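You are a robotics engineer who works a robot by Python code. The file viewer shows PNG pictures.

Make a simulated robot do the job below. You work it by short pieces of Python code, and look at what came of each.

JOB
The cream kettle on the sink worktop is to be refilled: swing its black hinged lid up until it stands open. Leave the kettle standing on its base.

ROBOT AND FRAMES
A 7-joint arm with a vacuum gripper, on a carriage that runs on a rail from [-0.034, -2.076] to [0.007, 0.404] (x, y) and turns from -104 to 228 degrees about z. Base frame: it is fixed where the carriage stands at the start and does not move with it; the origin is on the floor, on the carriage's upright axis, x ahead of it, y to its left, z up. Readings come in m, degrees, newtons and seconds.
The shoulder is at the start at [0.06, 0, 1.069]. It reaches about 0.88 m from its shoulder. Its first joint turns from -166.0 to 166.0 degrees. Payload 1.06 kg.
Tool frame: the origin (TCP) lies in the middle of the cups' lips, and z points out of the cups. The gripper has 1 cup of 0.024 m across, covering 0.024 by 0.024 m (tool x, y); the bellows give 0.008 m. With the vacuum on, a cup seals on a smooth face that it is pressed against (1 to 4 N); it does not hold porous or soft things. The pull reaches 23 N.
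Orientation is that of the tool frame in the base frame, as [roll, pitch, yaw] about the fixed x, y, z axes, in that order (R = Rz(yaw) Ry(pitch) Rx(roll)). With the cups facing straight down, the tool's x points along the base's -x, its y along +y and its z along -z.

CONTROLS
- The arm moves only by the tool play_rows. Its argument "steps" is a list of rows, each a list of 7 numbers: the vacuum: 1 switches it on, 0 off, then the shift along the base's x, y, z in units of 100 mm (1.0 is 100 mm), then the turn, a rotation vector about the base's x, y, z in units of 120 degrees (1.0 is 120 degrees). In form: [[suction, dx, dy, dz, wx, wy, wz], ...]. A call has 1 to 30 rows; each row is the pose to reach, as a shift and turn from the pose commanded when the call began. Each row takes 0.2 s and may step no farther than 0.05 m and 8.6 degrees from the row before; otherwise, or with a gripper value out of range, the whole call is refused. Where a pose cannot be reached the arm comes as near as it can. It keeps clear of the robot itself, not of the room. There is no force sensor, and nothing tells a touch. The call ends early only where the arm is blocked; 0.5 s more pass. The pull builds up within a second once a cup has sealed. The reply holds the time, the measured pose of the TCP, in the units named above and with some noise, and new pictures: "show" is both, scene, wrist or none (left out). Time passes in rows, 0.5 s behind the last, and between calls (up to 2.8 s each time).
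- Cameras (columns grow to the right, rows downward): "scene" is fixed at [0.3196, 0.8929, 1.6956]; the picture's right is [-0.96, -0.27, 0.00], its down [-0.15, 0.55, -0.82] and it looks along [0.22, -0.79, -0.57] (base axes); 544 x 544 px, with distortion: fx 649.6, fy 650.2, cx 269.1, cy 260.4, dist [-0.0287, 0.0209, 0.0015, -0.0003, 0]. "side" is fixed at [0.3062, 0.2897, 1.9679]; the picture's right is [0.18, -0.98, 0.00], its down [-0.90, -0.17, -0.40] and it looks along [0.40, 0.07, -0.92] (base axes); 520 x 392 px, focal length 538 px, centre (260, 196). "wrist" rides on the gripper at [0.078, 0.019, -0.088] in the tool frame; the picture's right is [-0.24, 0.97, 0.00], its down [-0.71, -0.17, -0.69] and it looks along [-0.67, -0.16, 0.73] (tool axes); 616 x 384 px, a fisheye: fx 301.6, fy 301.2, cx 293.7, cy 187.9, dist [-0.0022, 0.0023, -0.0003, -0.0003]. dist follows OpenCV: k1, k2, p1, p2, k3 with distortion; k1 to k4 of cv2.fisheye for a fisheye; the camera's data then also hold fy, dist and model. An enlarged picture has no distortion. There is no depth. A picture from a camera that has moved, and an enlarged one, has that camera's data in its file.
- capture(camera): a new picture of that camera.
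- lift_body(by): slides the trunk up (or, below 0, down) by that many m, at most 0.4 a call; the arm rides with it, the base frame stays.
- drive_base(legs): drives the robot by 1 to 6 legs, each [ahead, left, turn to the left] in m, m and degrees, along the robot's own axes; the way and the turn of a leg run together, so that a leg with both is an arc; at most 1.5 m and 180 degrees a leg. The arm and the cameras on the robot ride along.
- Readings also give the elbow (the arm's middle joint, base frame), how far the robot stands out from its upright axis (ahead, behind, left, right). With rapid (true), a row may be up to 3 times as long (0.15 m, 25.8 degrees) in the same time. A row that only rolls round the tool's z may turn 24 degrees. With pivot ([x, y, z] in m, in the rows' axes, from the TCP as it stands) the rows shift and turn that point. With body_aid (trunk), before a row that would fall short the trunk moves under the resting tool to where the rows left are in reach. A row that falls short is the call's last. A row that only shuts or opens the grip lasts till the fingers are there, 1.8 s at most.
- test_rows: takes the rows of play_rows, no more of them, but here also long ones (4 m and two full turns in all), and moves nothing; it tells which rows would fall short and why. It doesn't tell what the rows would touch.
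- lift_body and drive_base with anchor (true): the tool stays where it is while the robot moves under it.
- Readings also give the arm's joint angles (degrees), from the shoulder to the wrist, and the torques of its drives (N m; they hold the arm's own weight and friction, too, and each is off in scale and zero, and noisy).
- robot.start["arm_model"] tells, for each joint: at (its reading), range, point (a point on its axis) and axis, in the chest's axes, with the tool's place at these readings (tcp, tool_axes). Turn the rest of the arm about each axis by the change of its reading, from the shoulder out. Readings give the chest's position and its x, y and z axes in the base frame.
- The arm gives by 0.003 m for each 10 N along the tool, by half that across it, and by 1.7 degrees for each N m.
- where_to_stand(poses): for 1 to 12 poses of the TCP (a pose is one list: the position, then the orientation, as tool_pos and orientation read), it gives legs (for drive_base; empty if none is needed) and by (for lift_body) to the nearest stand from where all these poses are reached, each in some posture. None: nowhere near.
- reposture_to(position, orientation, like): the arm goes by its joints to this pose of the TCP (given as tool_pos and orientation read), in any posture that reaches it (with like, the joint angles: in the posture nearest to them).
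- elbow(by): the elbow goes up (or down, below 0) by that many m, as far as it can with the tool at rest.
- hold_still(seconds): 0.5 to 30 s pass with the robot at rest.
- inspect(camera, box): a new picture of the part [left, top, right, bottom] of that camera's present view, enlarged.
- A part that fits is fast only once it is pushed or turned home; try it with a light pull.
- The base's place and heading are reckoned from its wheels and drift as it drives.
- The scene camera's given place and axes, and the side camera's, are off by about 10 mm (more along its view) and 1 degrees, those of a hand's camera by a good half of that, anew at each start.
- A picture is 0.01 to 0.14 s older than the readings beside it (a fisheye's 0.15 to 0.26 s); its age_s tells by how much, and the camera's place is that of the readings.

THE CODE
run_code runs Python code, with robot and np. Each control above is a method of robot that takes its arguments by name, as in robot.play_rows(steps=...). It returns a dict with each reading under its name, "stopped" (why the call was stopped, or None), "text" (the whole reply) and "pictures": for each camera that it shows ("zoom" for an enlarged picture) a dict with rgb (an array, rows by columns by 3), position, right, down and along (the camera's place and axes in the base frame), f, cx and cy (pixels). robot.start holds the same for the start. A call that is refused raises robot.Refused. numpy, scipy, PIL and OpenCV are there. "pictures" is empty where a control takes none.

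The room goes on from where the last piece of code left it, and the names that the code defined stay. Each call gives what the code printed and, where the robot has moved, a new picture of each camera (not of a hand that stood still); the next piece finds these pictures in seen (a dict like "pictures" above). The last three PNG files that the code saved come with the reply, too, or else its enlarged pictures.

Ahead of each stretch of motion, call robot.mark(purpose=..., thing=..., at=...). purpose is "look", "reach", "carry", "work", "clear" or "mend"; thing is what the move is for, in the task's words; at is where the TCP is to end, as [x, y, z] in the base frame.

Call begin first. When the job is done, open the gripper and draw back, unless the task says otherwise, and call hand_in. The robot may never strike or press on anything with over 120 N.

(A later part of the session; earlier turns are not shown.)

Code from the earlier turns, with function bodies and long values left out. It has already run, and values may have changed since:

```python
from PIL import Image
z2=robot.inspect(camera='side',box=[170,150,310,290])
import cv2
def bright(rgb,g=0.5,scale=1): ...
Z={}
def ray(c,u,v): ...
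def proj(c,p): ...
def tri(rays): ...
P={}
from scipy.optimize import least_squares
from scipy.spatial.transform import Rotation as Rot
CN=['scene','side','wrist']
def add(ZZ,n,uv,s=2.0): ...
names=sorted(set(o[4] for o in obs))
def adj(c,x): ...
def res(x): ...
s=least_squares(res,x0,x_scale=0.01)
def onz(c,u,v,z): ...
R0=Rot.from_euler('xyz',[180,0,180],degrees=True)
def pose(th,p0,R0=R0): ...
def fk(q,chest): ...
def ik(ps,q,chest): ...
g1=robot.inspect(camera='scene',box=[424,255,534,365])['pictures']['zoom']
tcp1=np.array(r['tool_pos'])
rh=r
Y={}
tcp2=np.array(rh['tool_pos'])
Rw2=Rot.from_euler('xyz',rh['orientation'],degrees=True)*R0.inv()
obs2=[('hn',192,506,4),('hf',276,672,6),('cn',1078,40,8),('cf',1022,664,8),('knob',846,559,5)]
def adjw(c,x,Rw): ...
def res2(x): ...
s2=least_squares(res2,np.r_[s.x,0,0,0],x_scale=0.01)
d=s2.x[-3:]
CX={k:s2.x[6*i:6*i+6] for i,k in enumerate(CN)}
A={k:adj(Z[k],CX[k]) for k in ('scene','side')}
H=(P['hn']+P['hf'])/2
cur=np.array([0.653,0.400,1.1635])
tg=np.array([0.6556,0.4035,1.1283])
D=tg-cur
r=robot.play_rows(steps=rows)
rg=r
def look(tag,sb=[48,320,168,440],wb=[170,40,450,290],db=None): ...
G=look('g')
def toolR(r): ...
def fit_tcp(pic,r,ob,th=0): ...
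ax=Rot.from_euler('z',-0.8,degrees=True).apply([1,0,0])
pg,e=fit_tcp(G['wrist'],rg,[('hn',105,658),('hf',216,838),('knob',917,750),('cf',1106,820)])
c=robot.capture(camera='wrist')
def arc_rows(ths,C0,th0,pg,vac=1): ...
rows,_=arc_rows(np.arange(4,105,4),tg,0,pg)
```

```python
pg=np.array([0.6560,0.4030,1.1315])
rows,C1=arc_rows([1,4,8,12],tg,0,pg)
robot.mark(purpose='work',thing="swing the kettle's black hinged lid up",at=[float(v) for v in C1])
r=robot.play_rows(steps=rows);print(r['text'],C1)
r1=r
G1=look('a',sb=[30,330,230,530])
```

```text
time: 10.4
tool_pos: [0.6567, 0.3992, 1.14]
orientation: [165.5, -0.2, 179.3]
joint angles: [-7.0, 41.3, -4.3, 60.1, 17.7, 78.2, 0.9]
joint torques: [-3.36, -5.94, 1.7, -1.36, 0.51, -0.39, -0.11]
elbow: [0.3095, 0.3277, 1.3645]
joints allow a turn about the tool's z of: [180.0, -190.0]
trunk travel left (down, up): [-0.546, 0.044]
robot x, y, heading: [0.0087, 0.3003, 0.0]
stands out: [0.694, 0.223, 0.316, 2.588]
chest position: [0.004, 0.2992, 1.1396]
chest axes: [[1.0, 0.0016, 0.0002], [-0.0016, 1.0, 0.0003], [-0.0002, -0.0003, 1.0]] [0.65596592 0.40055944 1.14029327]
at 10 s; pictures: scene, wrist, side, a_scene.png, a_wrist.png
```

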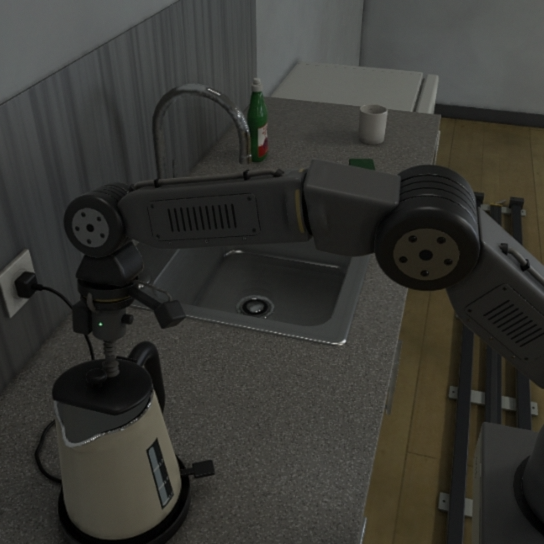

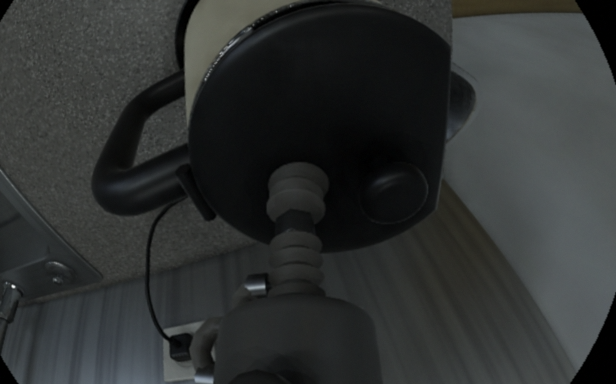

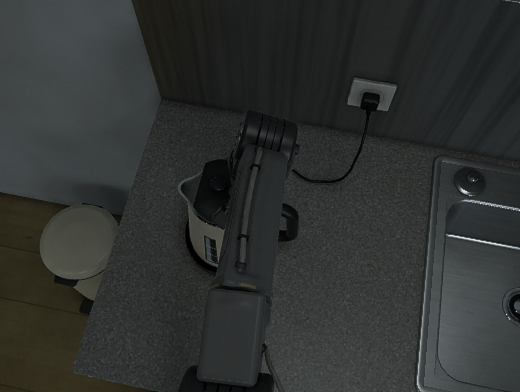

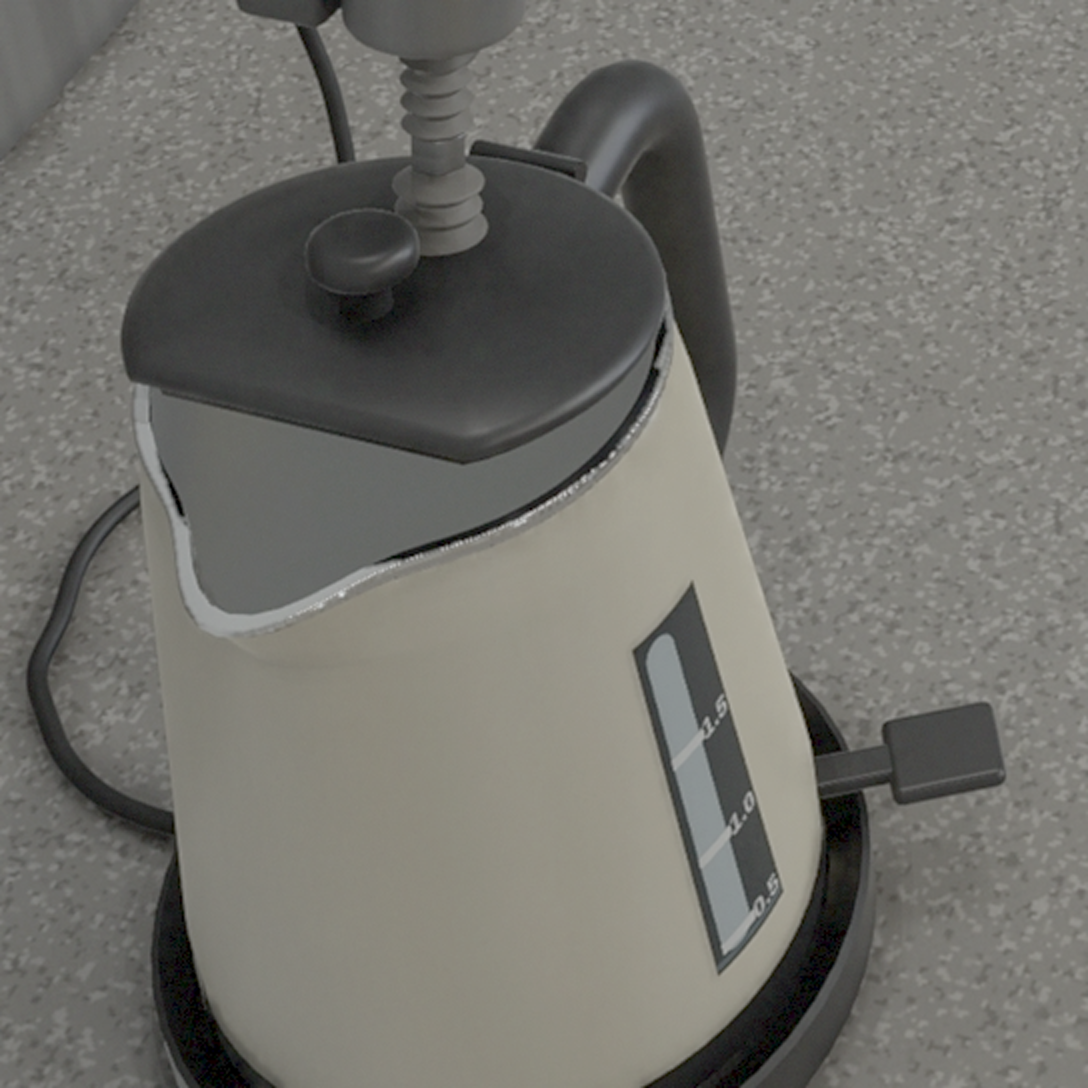

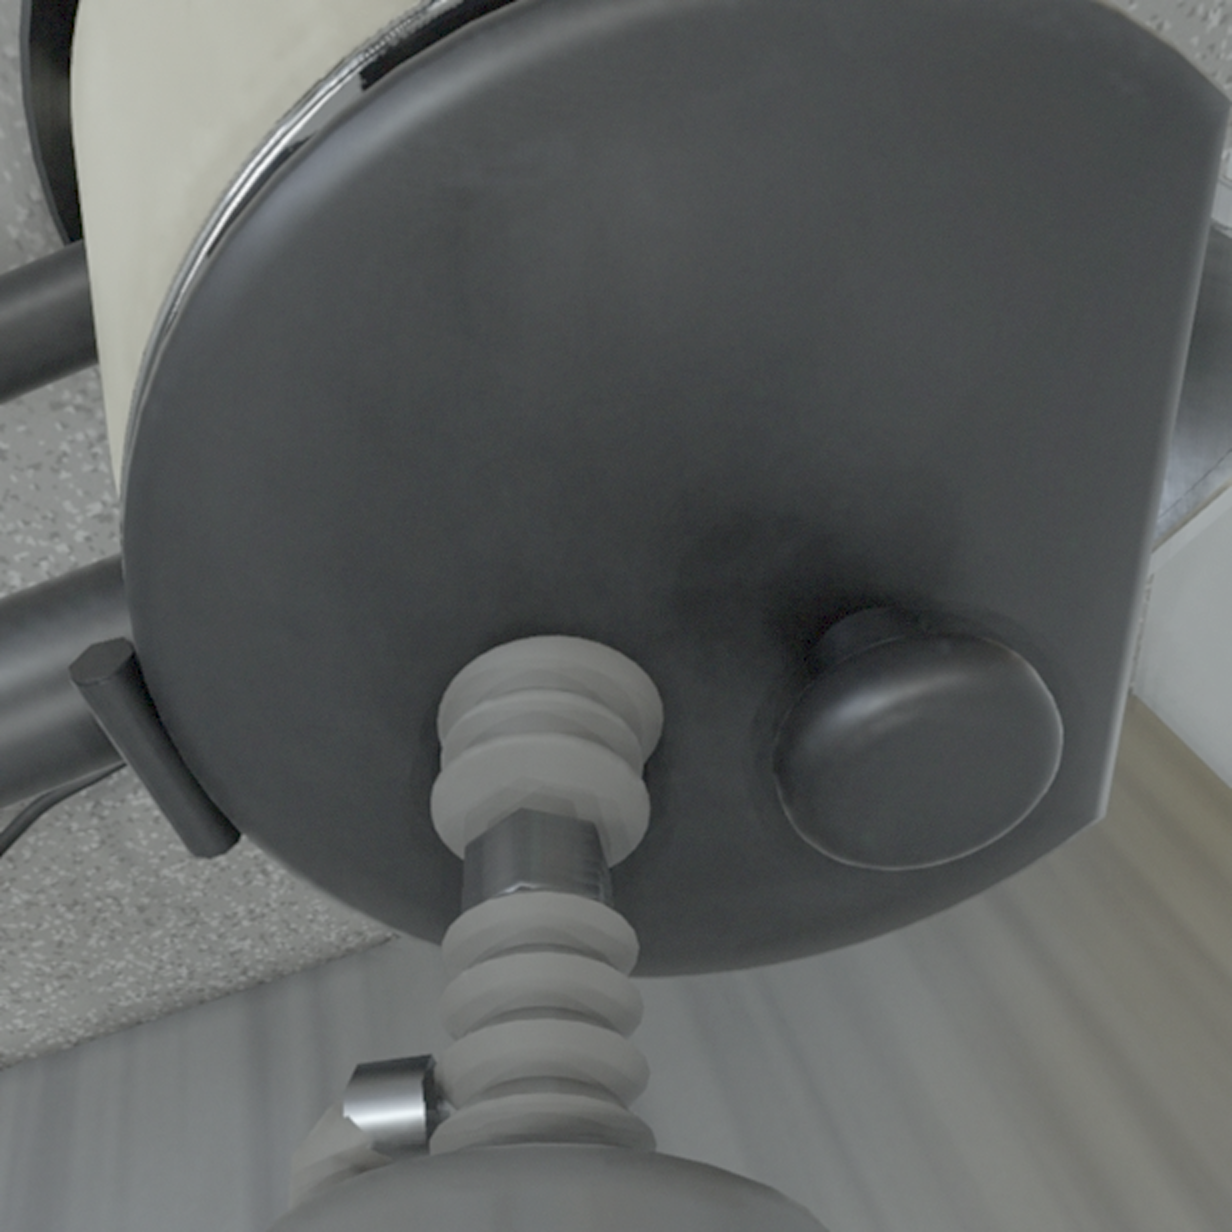

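```python
N=14
ths=[12+66*(0.5*(i/N)+0.5*(0.5-0.5*np.cos(np.pi*i/N))) for i in range(1,N+1)]
rows,C2=arc_rows(ths,C1,12,pg)
robot.mark(purpose='work',thing="swing the kettle's black hinged lid up",at=[float(v) for v in C2])
r=robot.play_rows(steps=rows);print(r['text'],C2)
r2=r
G2=look('b',sb=[30,290,230,530],db=[170,150,310,290])
```

```text
time: 13.7
tool_pos: [0.6563, 0.3614, 1.1682]
orientation: [99.5, 0.1, 179.2]
joint angles: [22.5, 51.2, 16.9, 66.7, 65.0, 89.7, -26.2]
joint torques: [-11.39, -20.34, 7.97, -6.48, 2.35, 0.8, -0.08]
elbow: [0.3284, 0.2029, 1.3201]
joints allow a turn about the tool's z of: [200.0, -150.0]
trunk travel left (down, up): [-0.546, 0.044]
robot x, y, heading: [0.0087, 0.3003, 0.0]
stands out: [0.702, 0.223, 0.316, 2.588]
chest position: [0.0048, 0.3023, 1.1406]
chest axes: [[1.0, 0.0016, -0.0004], [-0.0016, 1.0, -0.0002], [0.0004, 0.0002, 1.0]] [0.65542535 0.3618463  1.16789615]
at 14 s; pictures: scene, wrist, side, b_scene.png, b_wrist.png, b_side.png
```

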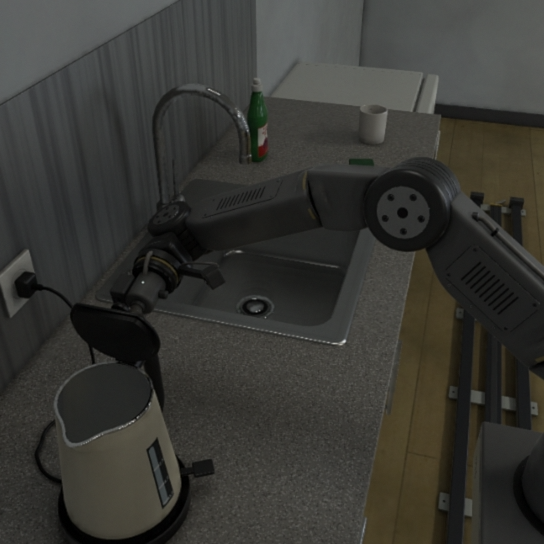

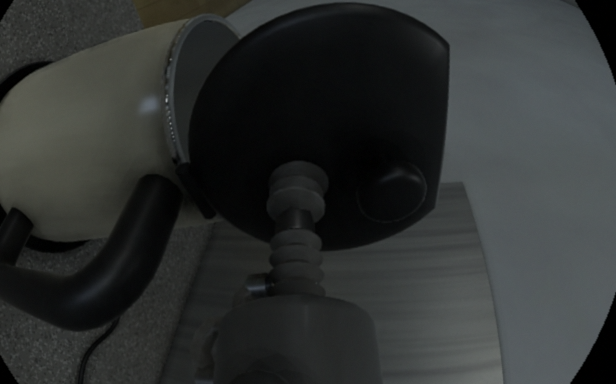

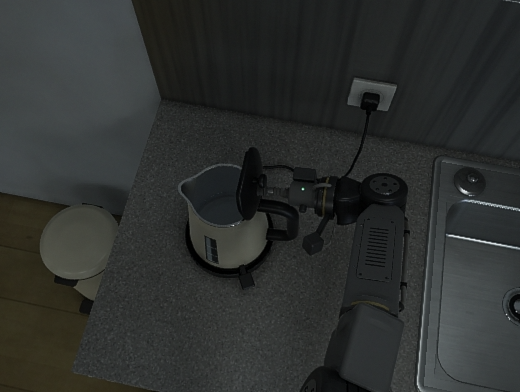

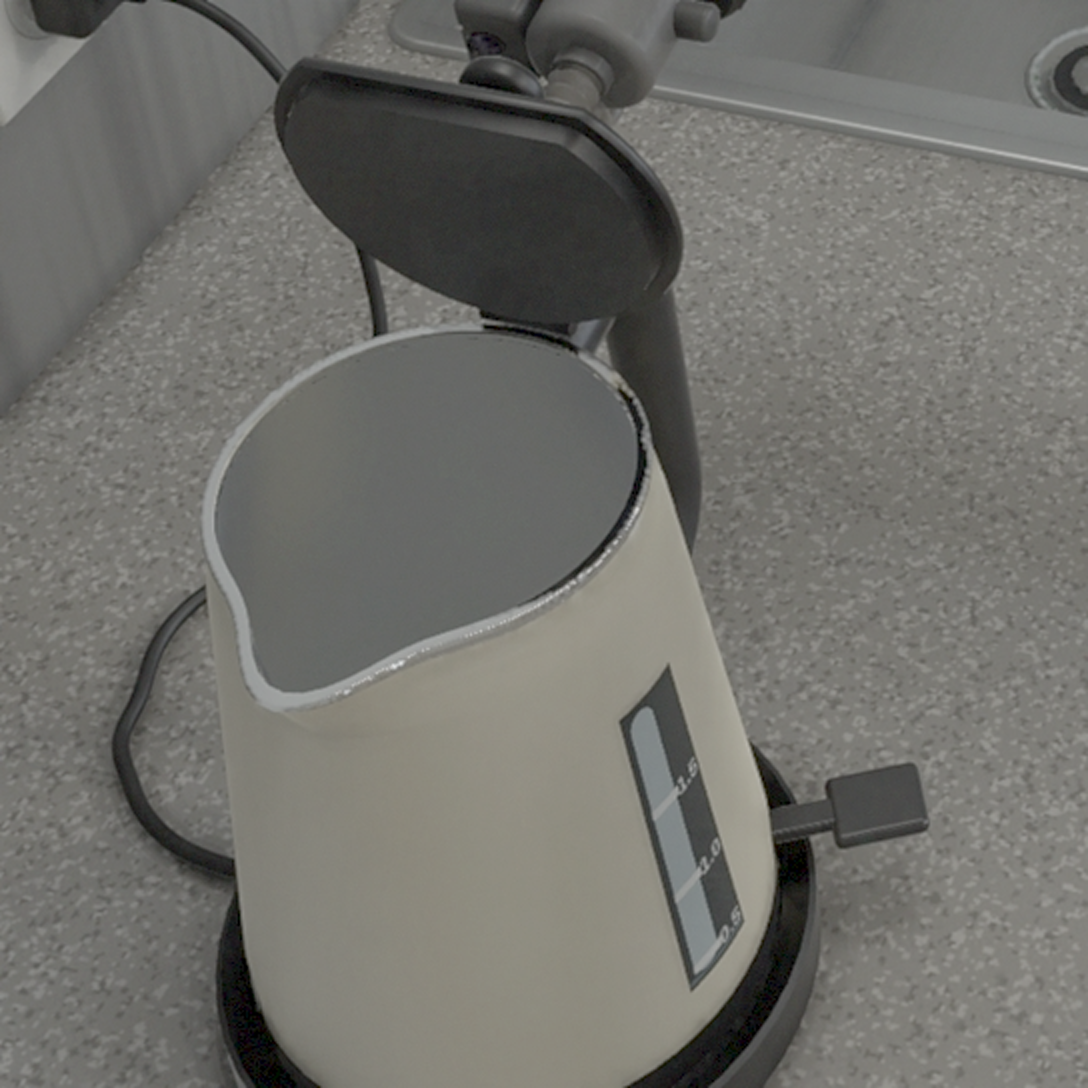

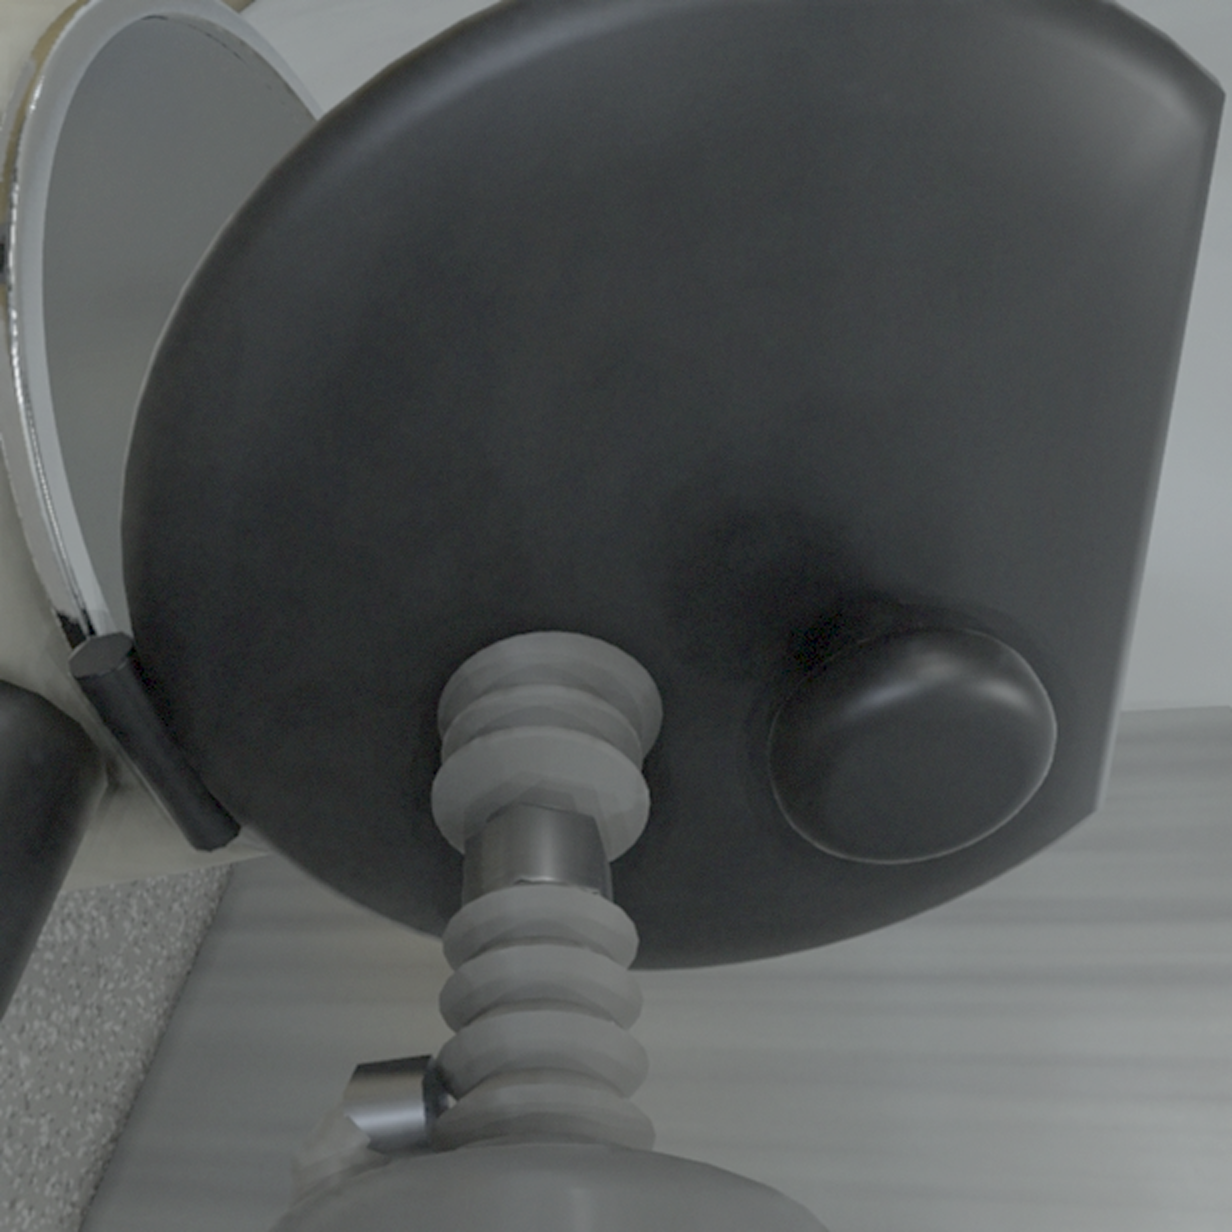

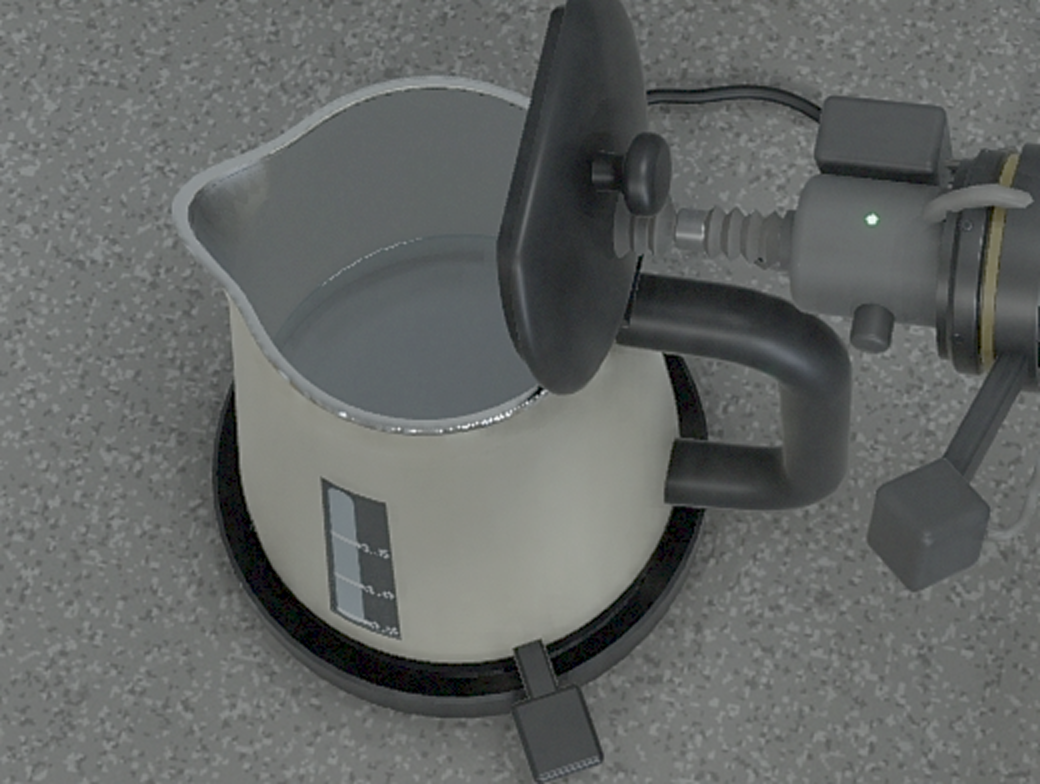

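```python
ref=z2['pictures']['zoom']['rgb']
def shift(pic):
    a=cv2.cvtColor(ref,cv2.COLOR_RGB2GRAY).astype(np.float32);b=cv2.cvtColor(pic,cv2.COLOR_RGB2GRAY).astype(np.float32)
    out={}
    for n,(x0,y0,x1,y1) in {'spout':(82,85,110,135),'gauge':(152,232,205,322),'switch':(252,330,302,385)}.items():
        m=cv2.matchTemplate(b[y0-6:y1+6,x0-12:x1+12],a[y0:y1,x0:x1],cv2.TM_CCOEFF_NORMED)
        j,i=np.unravel_index(m.argmax(),m.shape);out[n]=(int(i-12),int(j-6),round(float(m.max()),2))
    return out
print(shift(G2['side']['rgb']))
a=robot.inspect(camera='wrist',box=[40,200,300,384])['pictures']['zoom']
b=robot.inspect(camera='side',box=[235,150,345,260])['pictures']['zoom']
c=robot.inspect(camera='scene',box=[85,230,205,350])['pictures']['zoom']
for n,v in zip('abc',(a,b,c)): Image.fromarray(bright(v['rgb'],0.45,2)).save(f'c_{n}.png')
```

```text
{'spout': (1, 0, 0.95), 'gauge': (2, 0, 0.97), 'switch': (2, -1, 0.94)}
at 14 s; pictures: c_a.png, c_b.png, c_c.png
```

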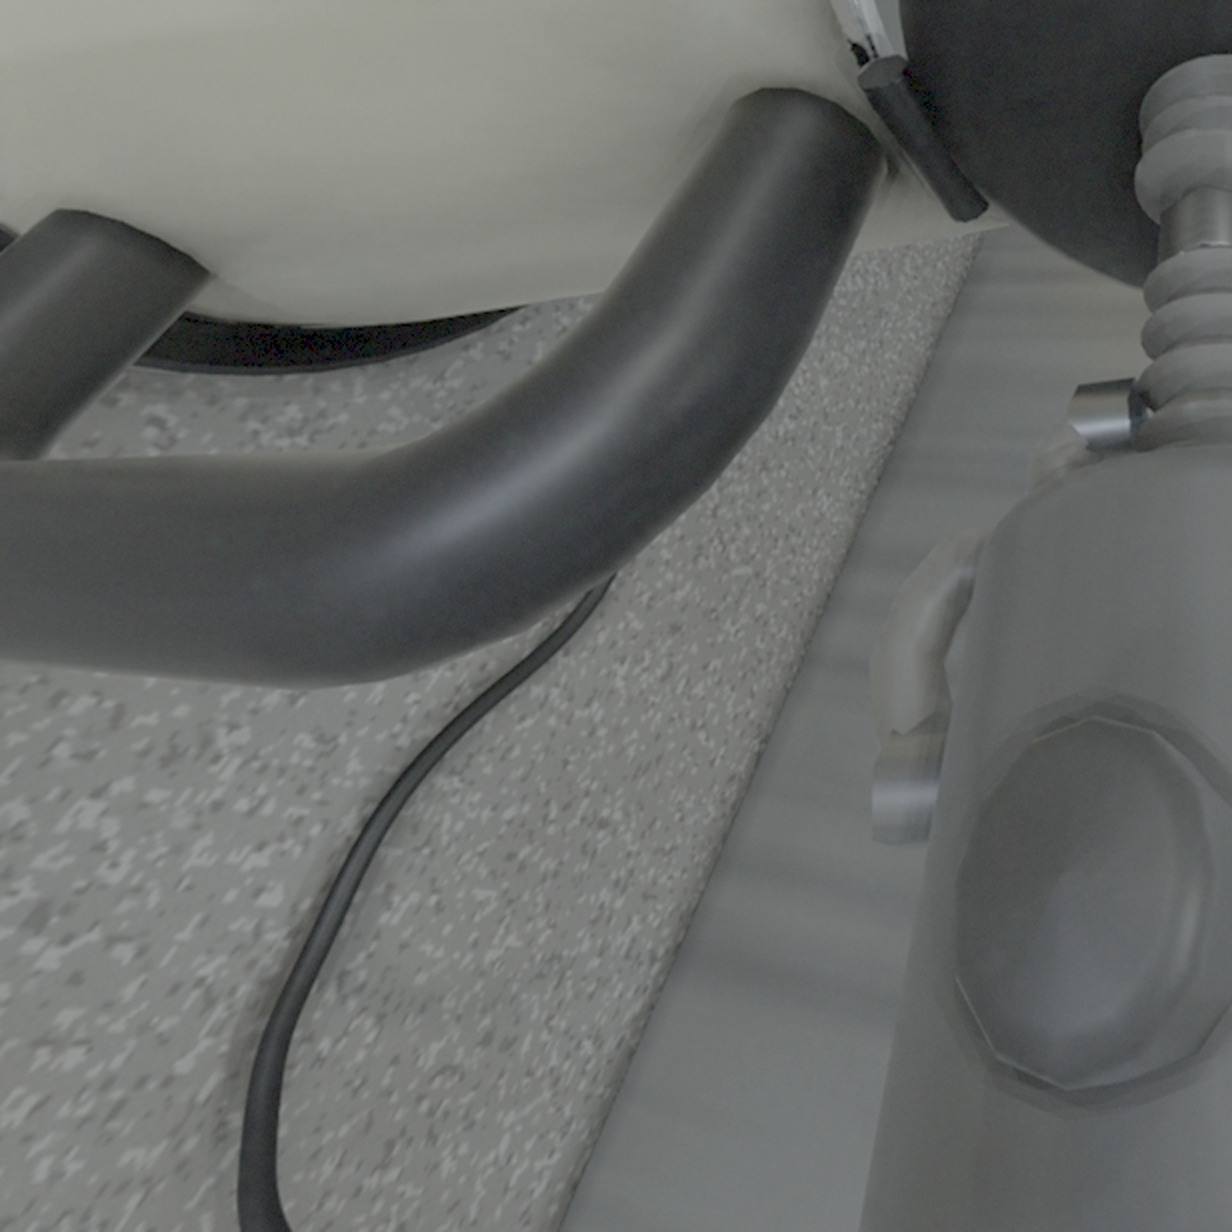

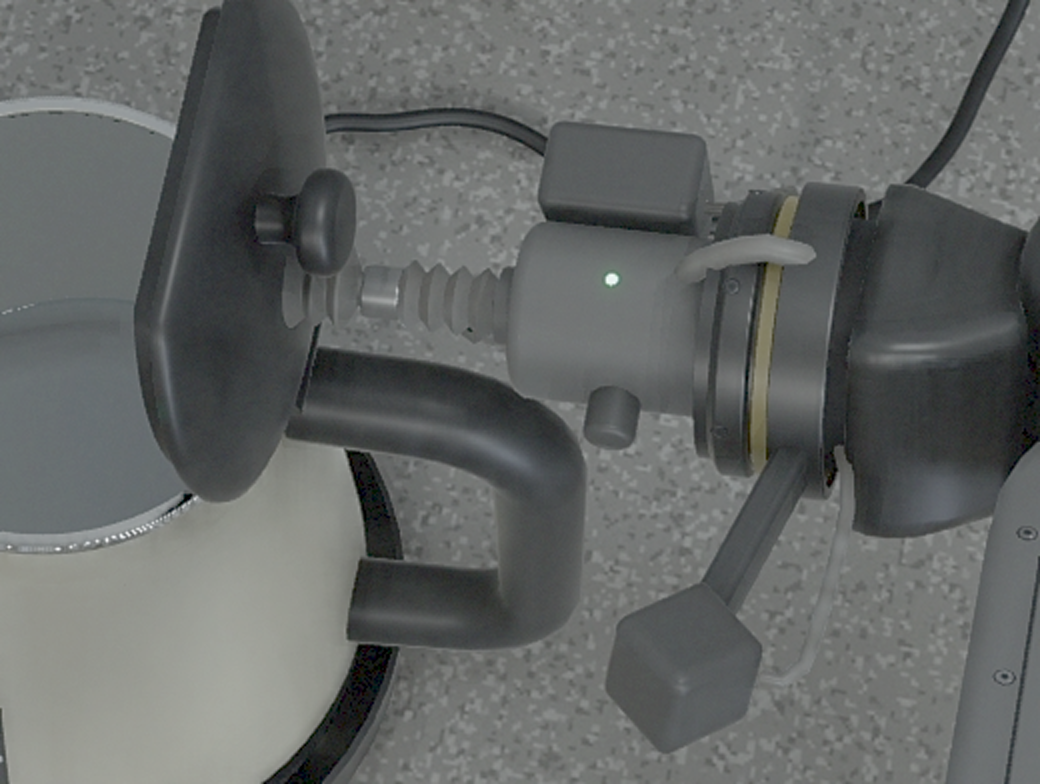

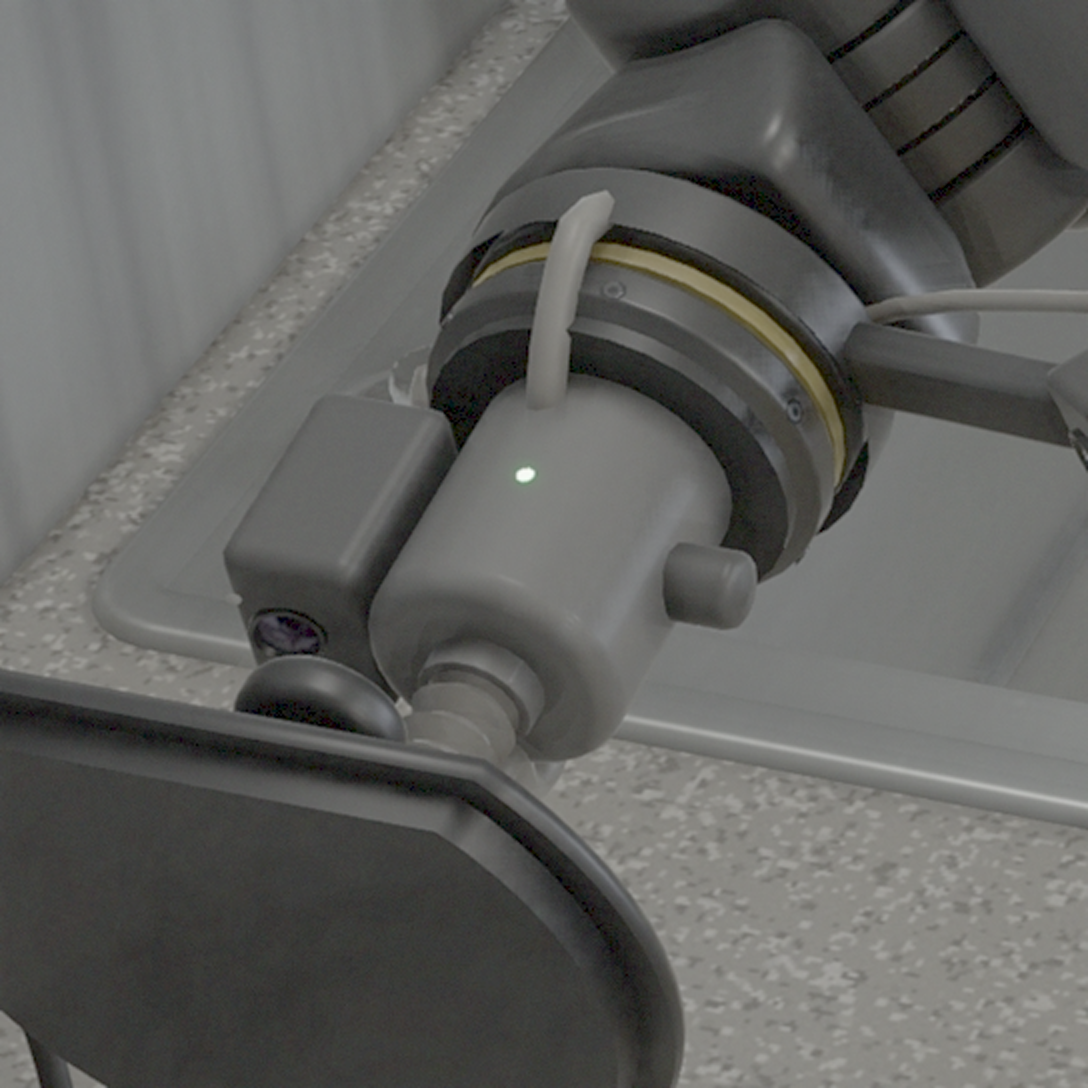

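```python
rows,C3=arc_rows([81,85,89,92.5,95,96],C2,78,pg)
robot.mark(purpose='work',thing="swing the kettle's black hinged lid up",at=[float(v) for v in C3])
r=robot.play_rows(steps=rows);print(r['text'],C3)
r3=r
G3=look('d',sb=[30,290,230,530],db=[170,150,310,290])
print(shift(G3['side']['rgb']))
```

```text
time: 15.3
tool_pos: [0.6579, 0.3479, 1.1702]
orientation: [81.7, 0.0, 179.3]
joint angles: [27.0, 57.9, 23.1, 66.7, 73.8, 95.4, -30.1]
joint torques: [-10.15, -15.33, 5.62, -2.03, -0.23, -0.1, -0.15]
elbow: [0.3395, 0.1779, 1.2849]
joints allow a turn about the tool's z of: [200.0, -140.0]
trunk travel left (down, up): [-0.546, 0.044]
robot x, y, heading: [0.0087, 0.3003, 0.0]
stands out: [0.702, 0.223, 0.316, 2.588]
chest position: [0.0048, 0.3004, 1.1394]
chest axes: [[1.0, 0.0016, 0.0002], [-0.0016, 1.0, -0.0003], [-0.0002, 0.0003, 1.0]] [0.65523589 0.34827843 1.16634693]
{'spout': (12, -4, 0.93), 'gauge': (6, -2, 0.81), 'switch': (1, -1, 0.92)}
at 15 s; pictures: scene, wrist, side, d_scene.png, d_wrist.png, d_side.png
```

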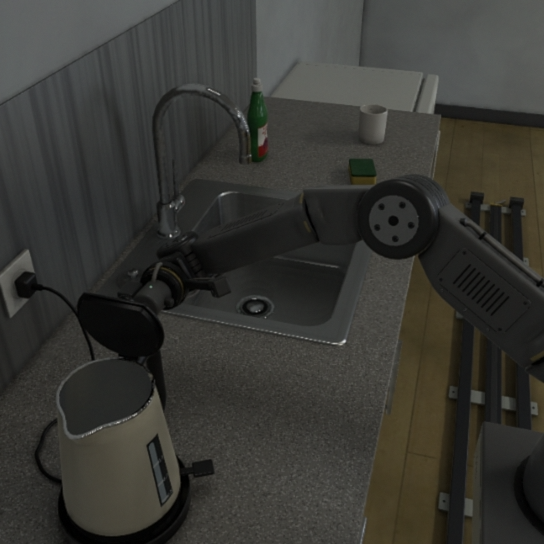

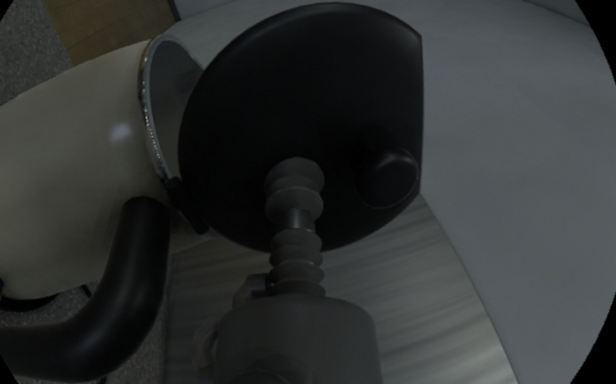

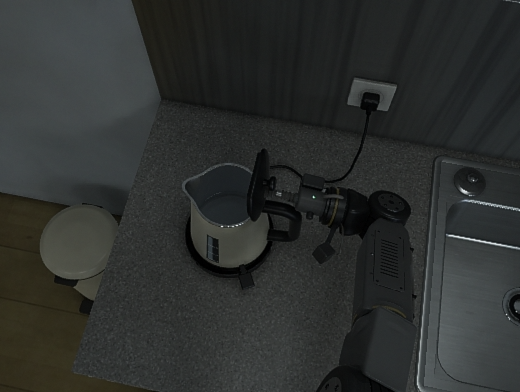

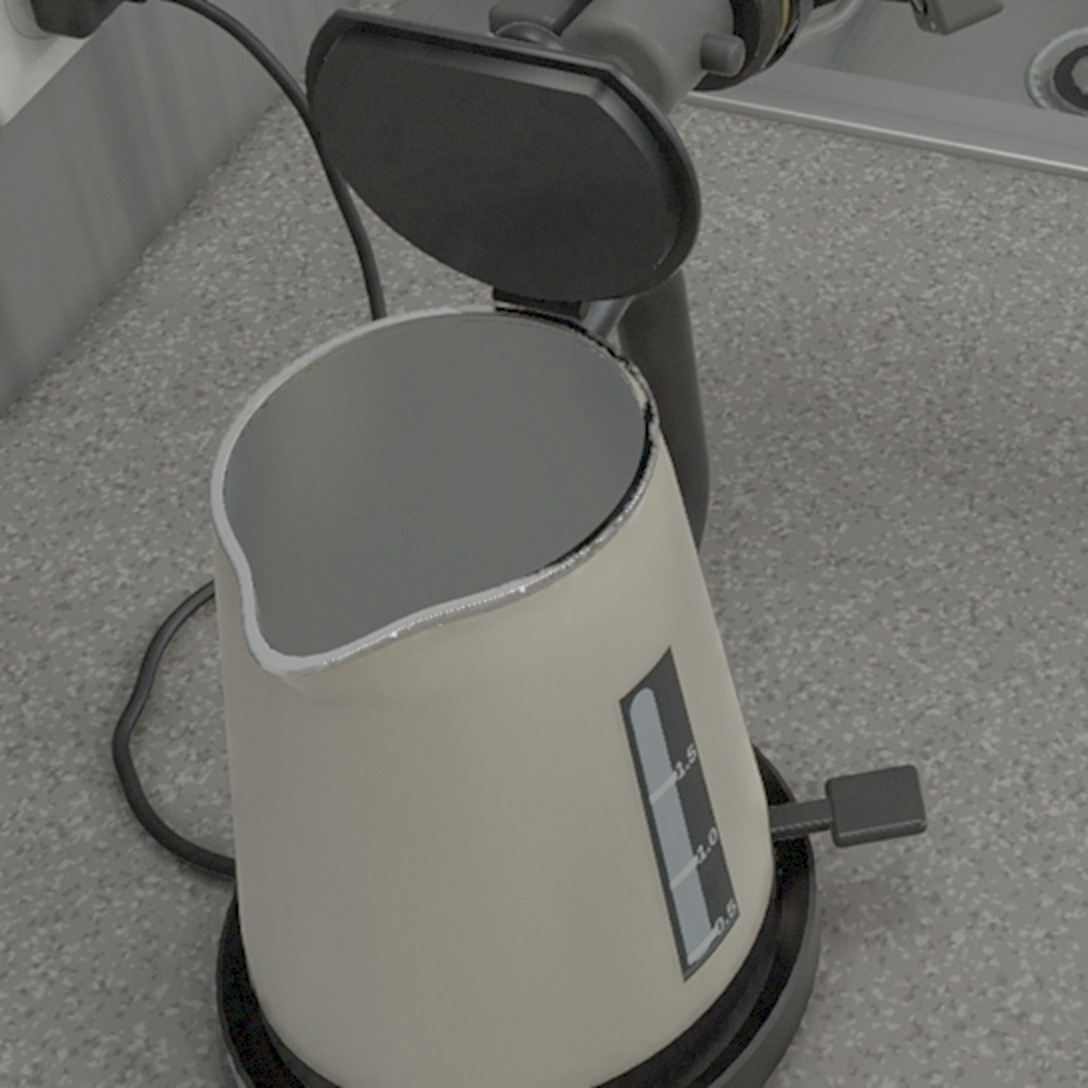

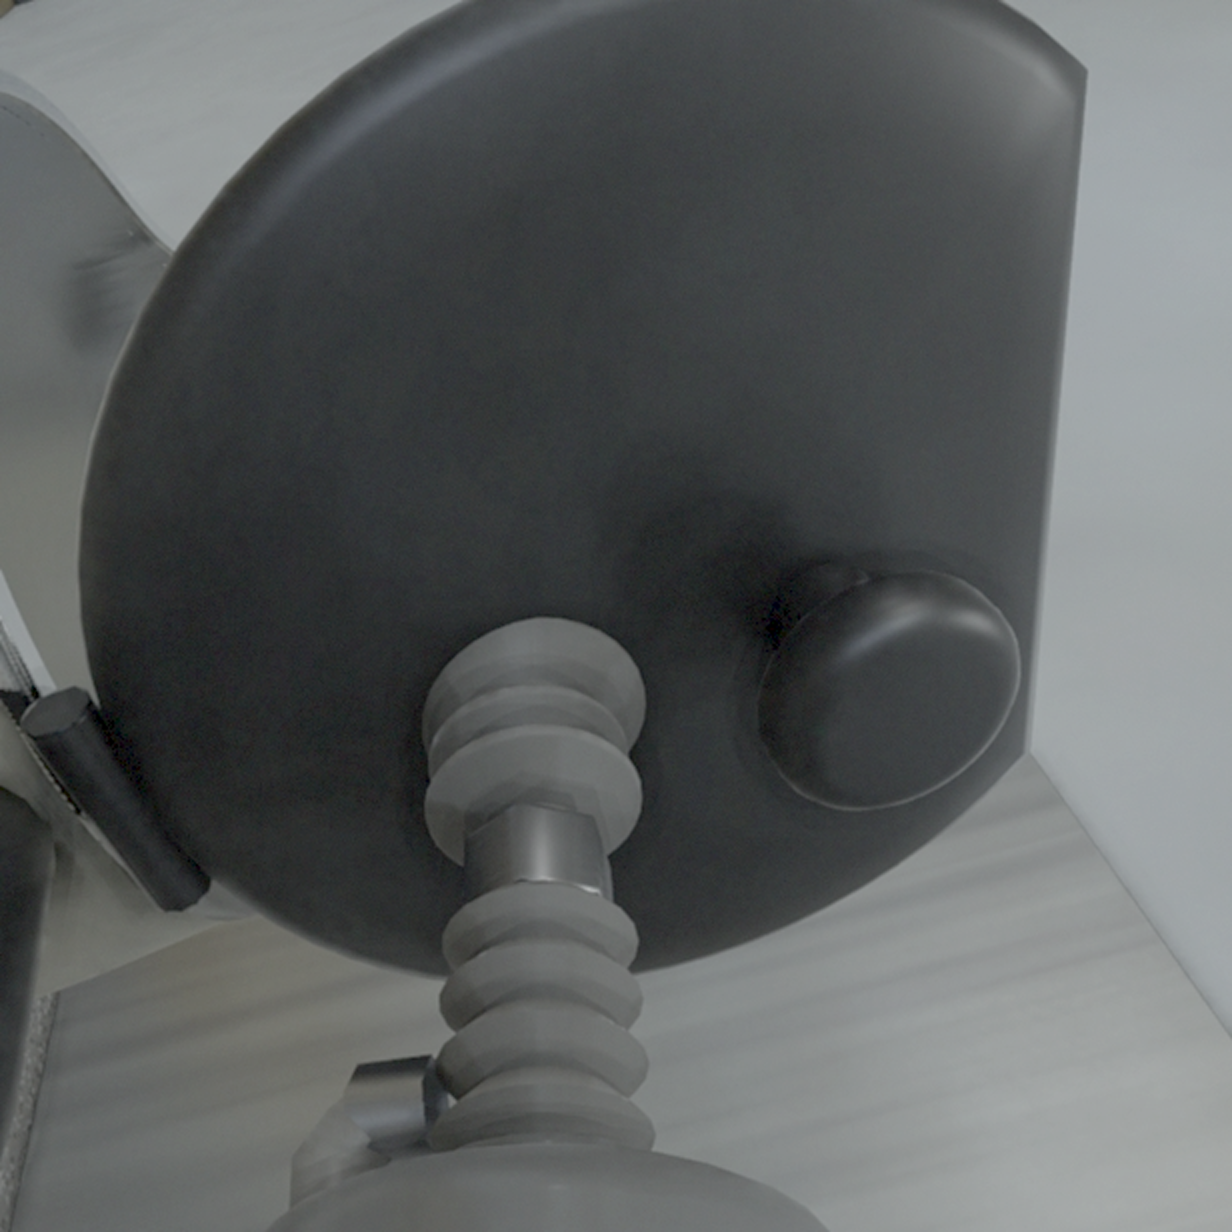

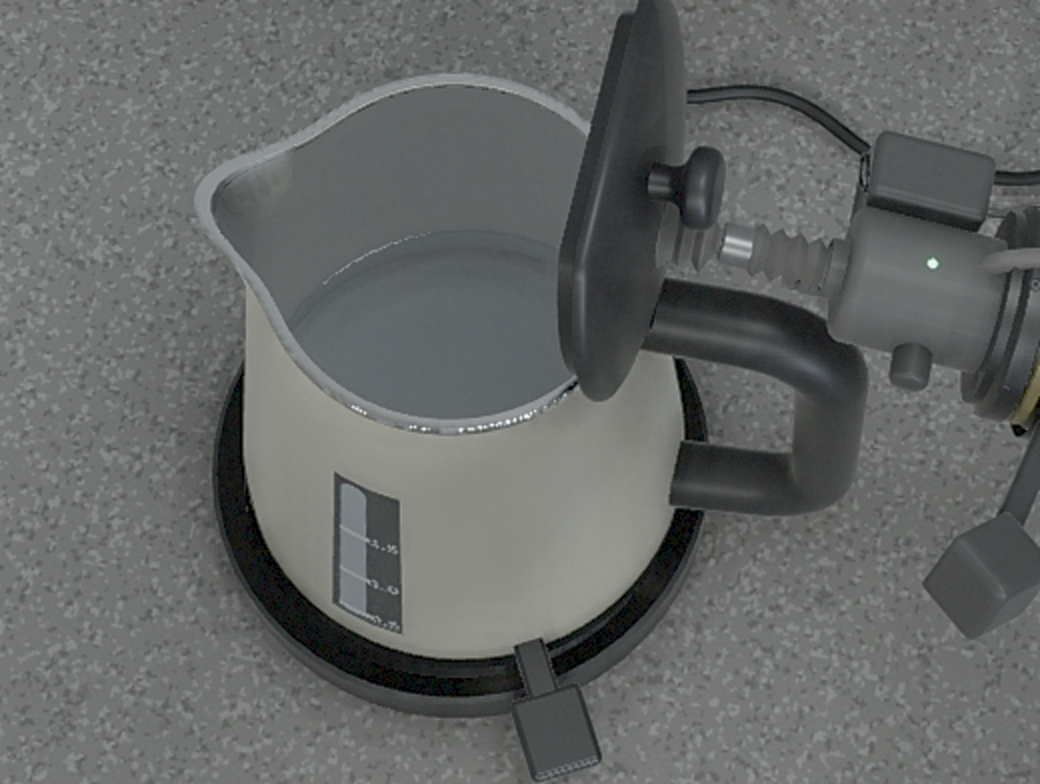

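```python
def fit_lid(pic,r,ob):
    cw=adjw(pic,CX['wrist'],toolR(r)*R0.inv())
    f=least_squares(lambda x:np.concatenate([proj(cw,H+x[:3]+Rot.from_rotvec(ax*x[3]).apply(P[n]-H))*2+.5-[u,v] for n,u,v in ob]),[0,0,0,1.4],x_scale=[.001,.001,.001,.02])
    return (f.x[:3]*1000).round(1),np.degrees(f.x[3]).round(1),f.fun.round(0)
print(fit_lid(G['wrist'],rg,[('hn',105,658),('hf',216,838),('knob',917,750),('cf',1106,820),('cn',1232,100)]))
print(fit_lid(G2['wrist'],r2,[('hn',102,655),('hf',214,836),('knob',912,745),('cf',1097,810),('cn',1224,94)]))
print(fit_lid(G3['wrist'],r3,[('hn',55,713),('hf',187,897),('knob',889,690),('cf',1028,753),('cn',1086,70)]))
def T(Gx,a,b): 
    return tri([ray(adj(Gx['scene'],CX['scene']),(a[0]-.5)/2,(a[1]-.5)/2),ray(adj(Gx['side'],CX['side']),(b[0]-.5)/2,(b[1]-.5)/2)])[0]
for Gx,pts in ((G2,dict(g1=((669,664),(385,503)),g2=((619,721),(321,478)),g4=((692,991),(331,610)),cn=((580,110),(516,250)),kn=((502,80),(648,174)))),(G3,dict(g1=((670,647),(400,499)),g2=((620,700),(334,473)),g4=((684,981),(334,603)),cn=((610,68),(577,250)),kn=((530,42),(703,188))))):
    q={n:T(Gx,*v) for n,v in pts.items()}
    print({n:v.round(4) for n,v in q.items()}); e=q['g2']-q['g4'];print('tilt',np.degrees(np.arctan2(-e[1],e[2])))
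e=P['g2']-P['g4'];print('tilt0',np.degrees(np.arctan2(-e[1],e[2])))
```

```text
(array([0.9, 0.6, 1.6]), np.float64(0.4), array([-1.,  1.,  3., -4.,  0., 11.,  2., -8., -2., -3.]))
(array([1.1, 0.4, 1. ]), np.float64(77.8), array([-1.,  2.,  3., -4.,  1.,  9.,  6., -5., -5., -3.]))
(array([ 1.3, -8.2,  1.8]), np.float64(84.2), array([ 1.,  3., -4., -7.,  5., 10., -4., -9., -0., -0.]))
{'g1': array([0.5906, 0.4245, 1.0697]), 'g2': array([0.5953, 0.4461, 1.0698]), 'g4': array([0.5841, 0.4505, 0.9609]), 'cn': array([0.6164, 0.3825, 1.2261]), 'kn': array([0.6552, 0.3536, 1.2051])}
tilt 2.283442240608998
{'g1': array([0.5922, 0.42  , 1.071 ]), 'g2': array([0.5965, 0.4419, 1.073 ]), 'g4': array([0.5863, 0.4497, 0.9634]), 'cn': array([0.617 , 0.366 , 1.2277]), 'kn': array([0.6539, 0.3378, 1.2063])}
tilt 4.02821158574801
tilt0 2.308275215359776
at 15 s; pictures: none, as the robot has not moved
```

```python
rows,C4=arc_rows([94,90.5,87,84,82.3,81.5],C3,96,pg)
robot.mark(purpose='mend',thing="ease the lid back to its stop so the kettle stands flat on its base",at=[float(v) for v in C4])
r=robot.play_rows(steps=rows);print(r['text'],C4)
r4=r
G4=look('e',sb=[30,290,230,530],db=[170,150,310,290])
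print(shift(G4['side']['rgb']))
```

```text
time: 16.8
tool_pos: [0.6563, 0.3587, 1.1677]
orientation: [95.6, -0.1, 179.0]
joint angles: [23.9, 52.5, 18.7, 67.0, 66.9, 90.5, -27.1]
joint torques: [-10.04, -18.13, 6.24, -4.5, 0.86, 0.43, -0.16]
elbow: [0.3285, 0.1955, 1.3147]
joints allow a turn about the tool's z of: [200.0, -150.0]
trunk travel left (down, up): [-0.546, 0.044]
robot x, y, heading: [0.0087, 0.3003, 0.0]
stands out: [0.702, 0.223, 0.316, 2.588]
chest position: [0.0051, 0.3006, 1.1393]
chest axes: [[1.0, 0.0016, -0.0001], [-0.0016, 1.0, -0.0005], [0.0001, 0.0005, 1.0]] [0.65538813 0.35918064 1.16793043]
{'spout': (4, -4, 0.92), 'gauge': (1, -3, 0.96), 'switch': (0, -1, 0.93)}
at 17 s; pictures: scene, wrist, side, e_scene.png, e_wrist.png, e_side.png
```

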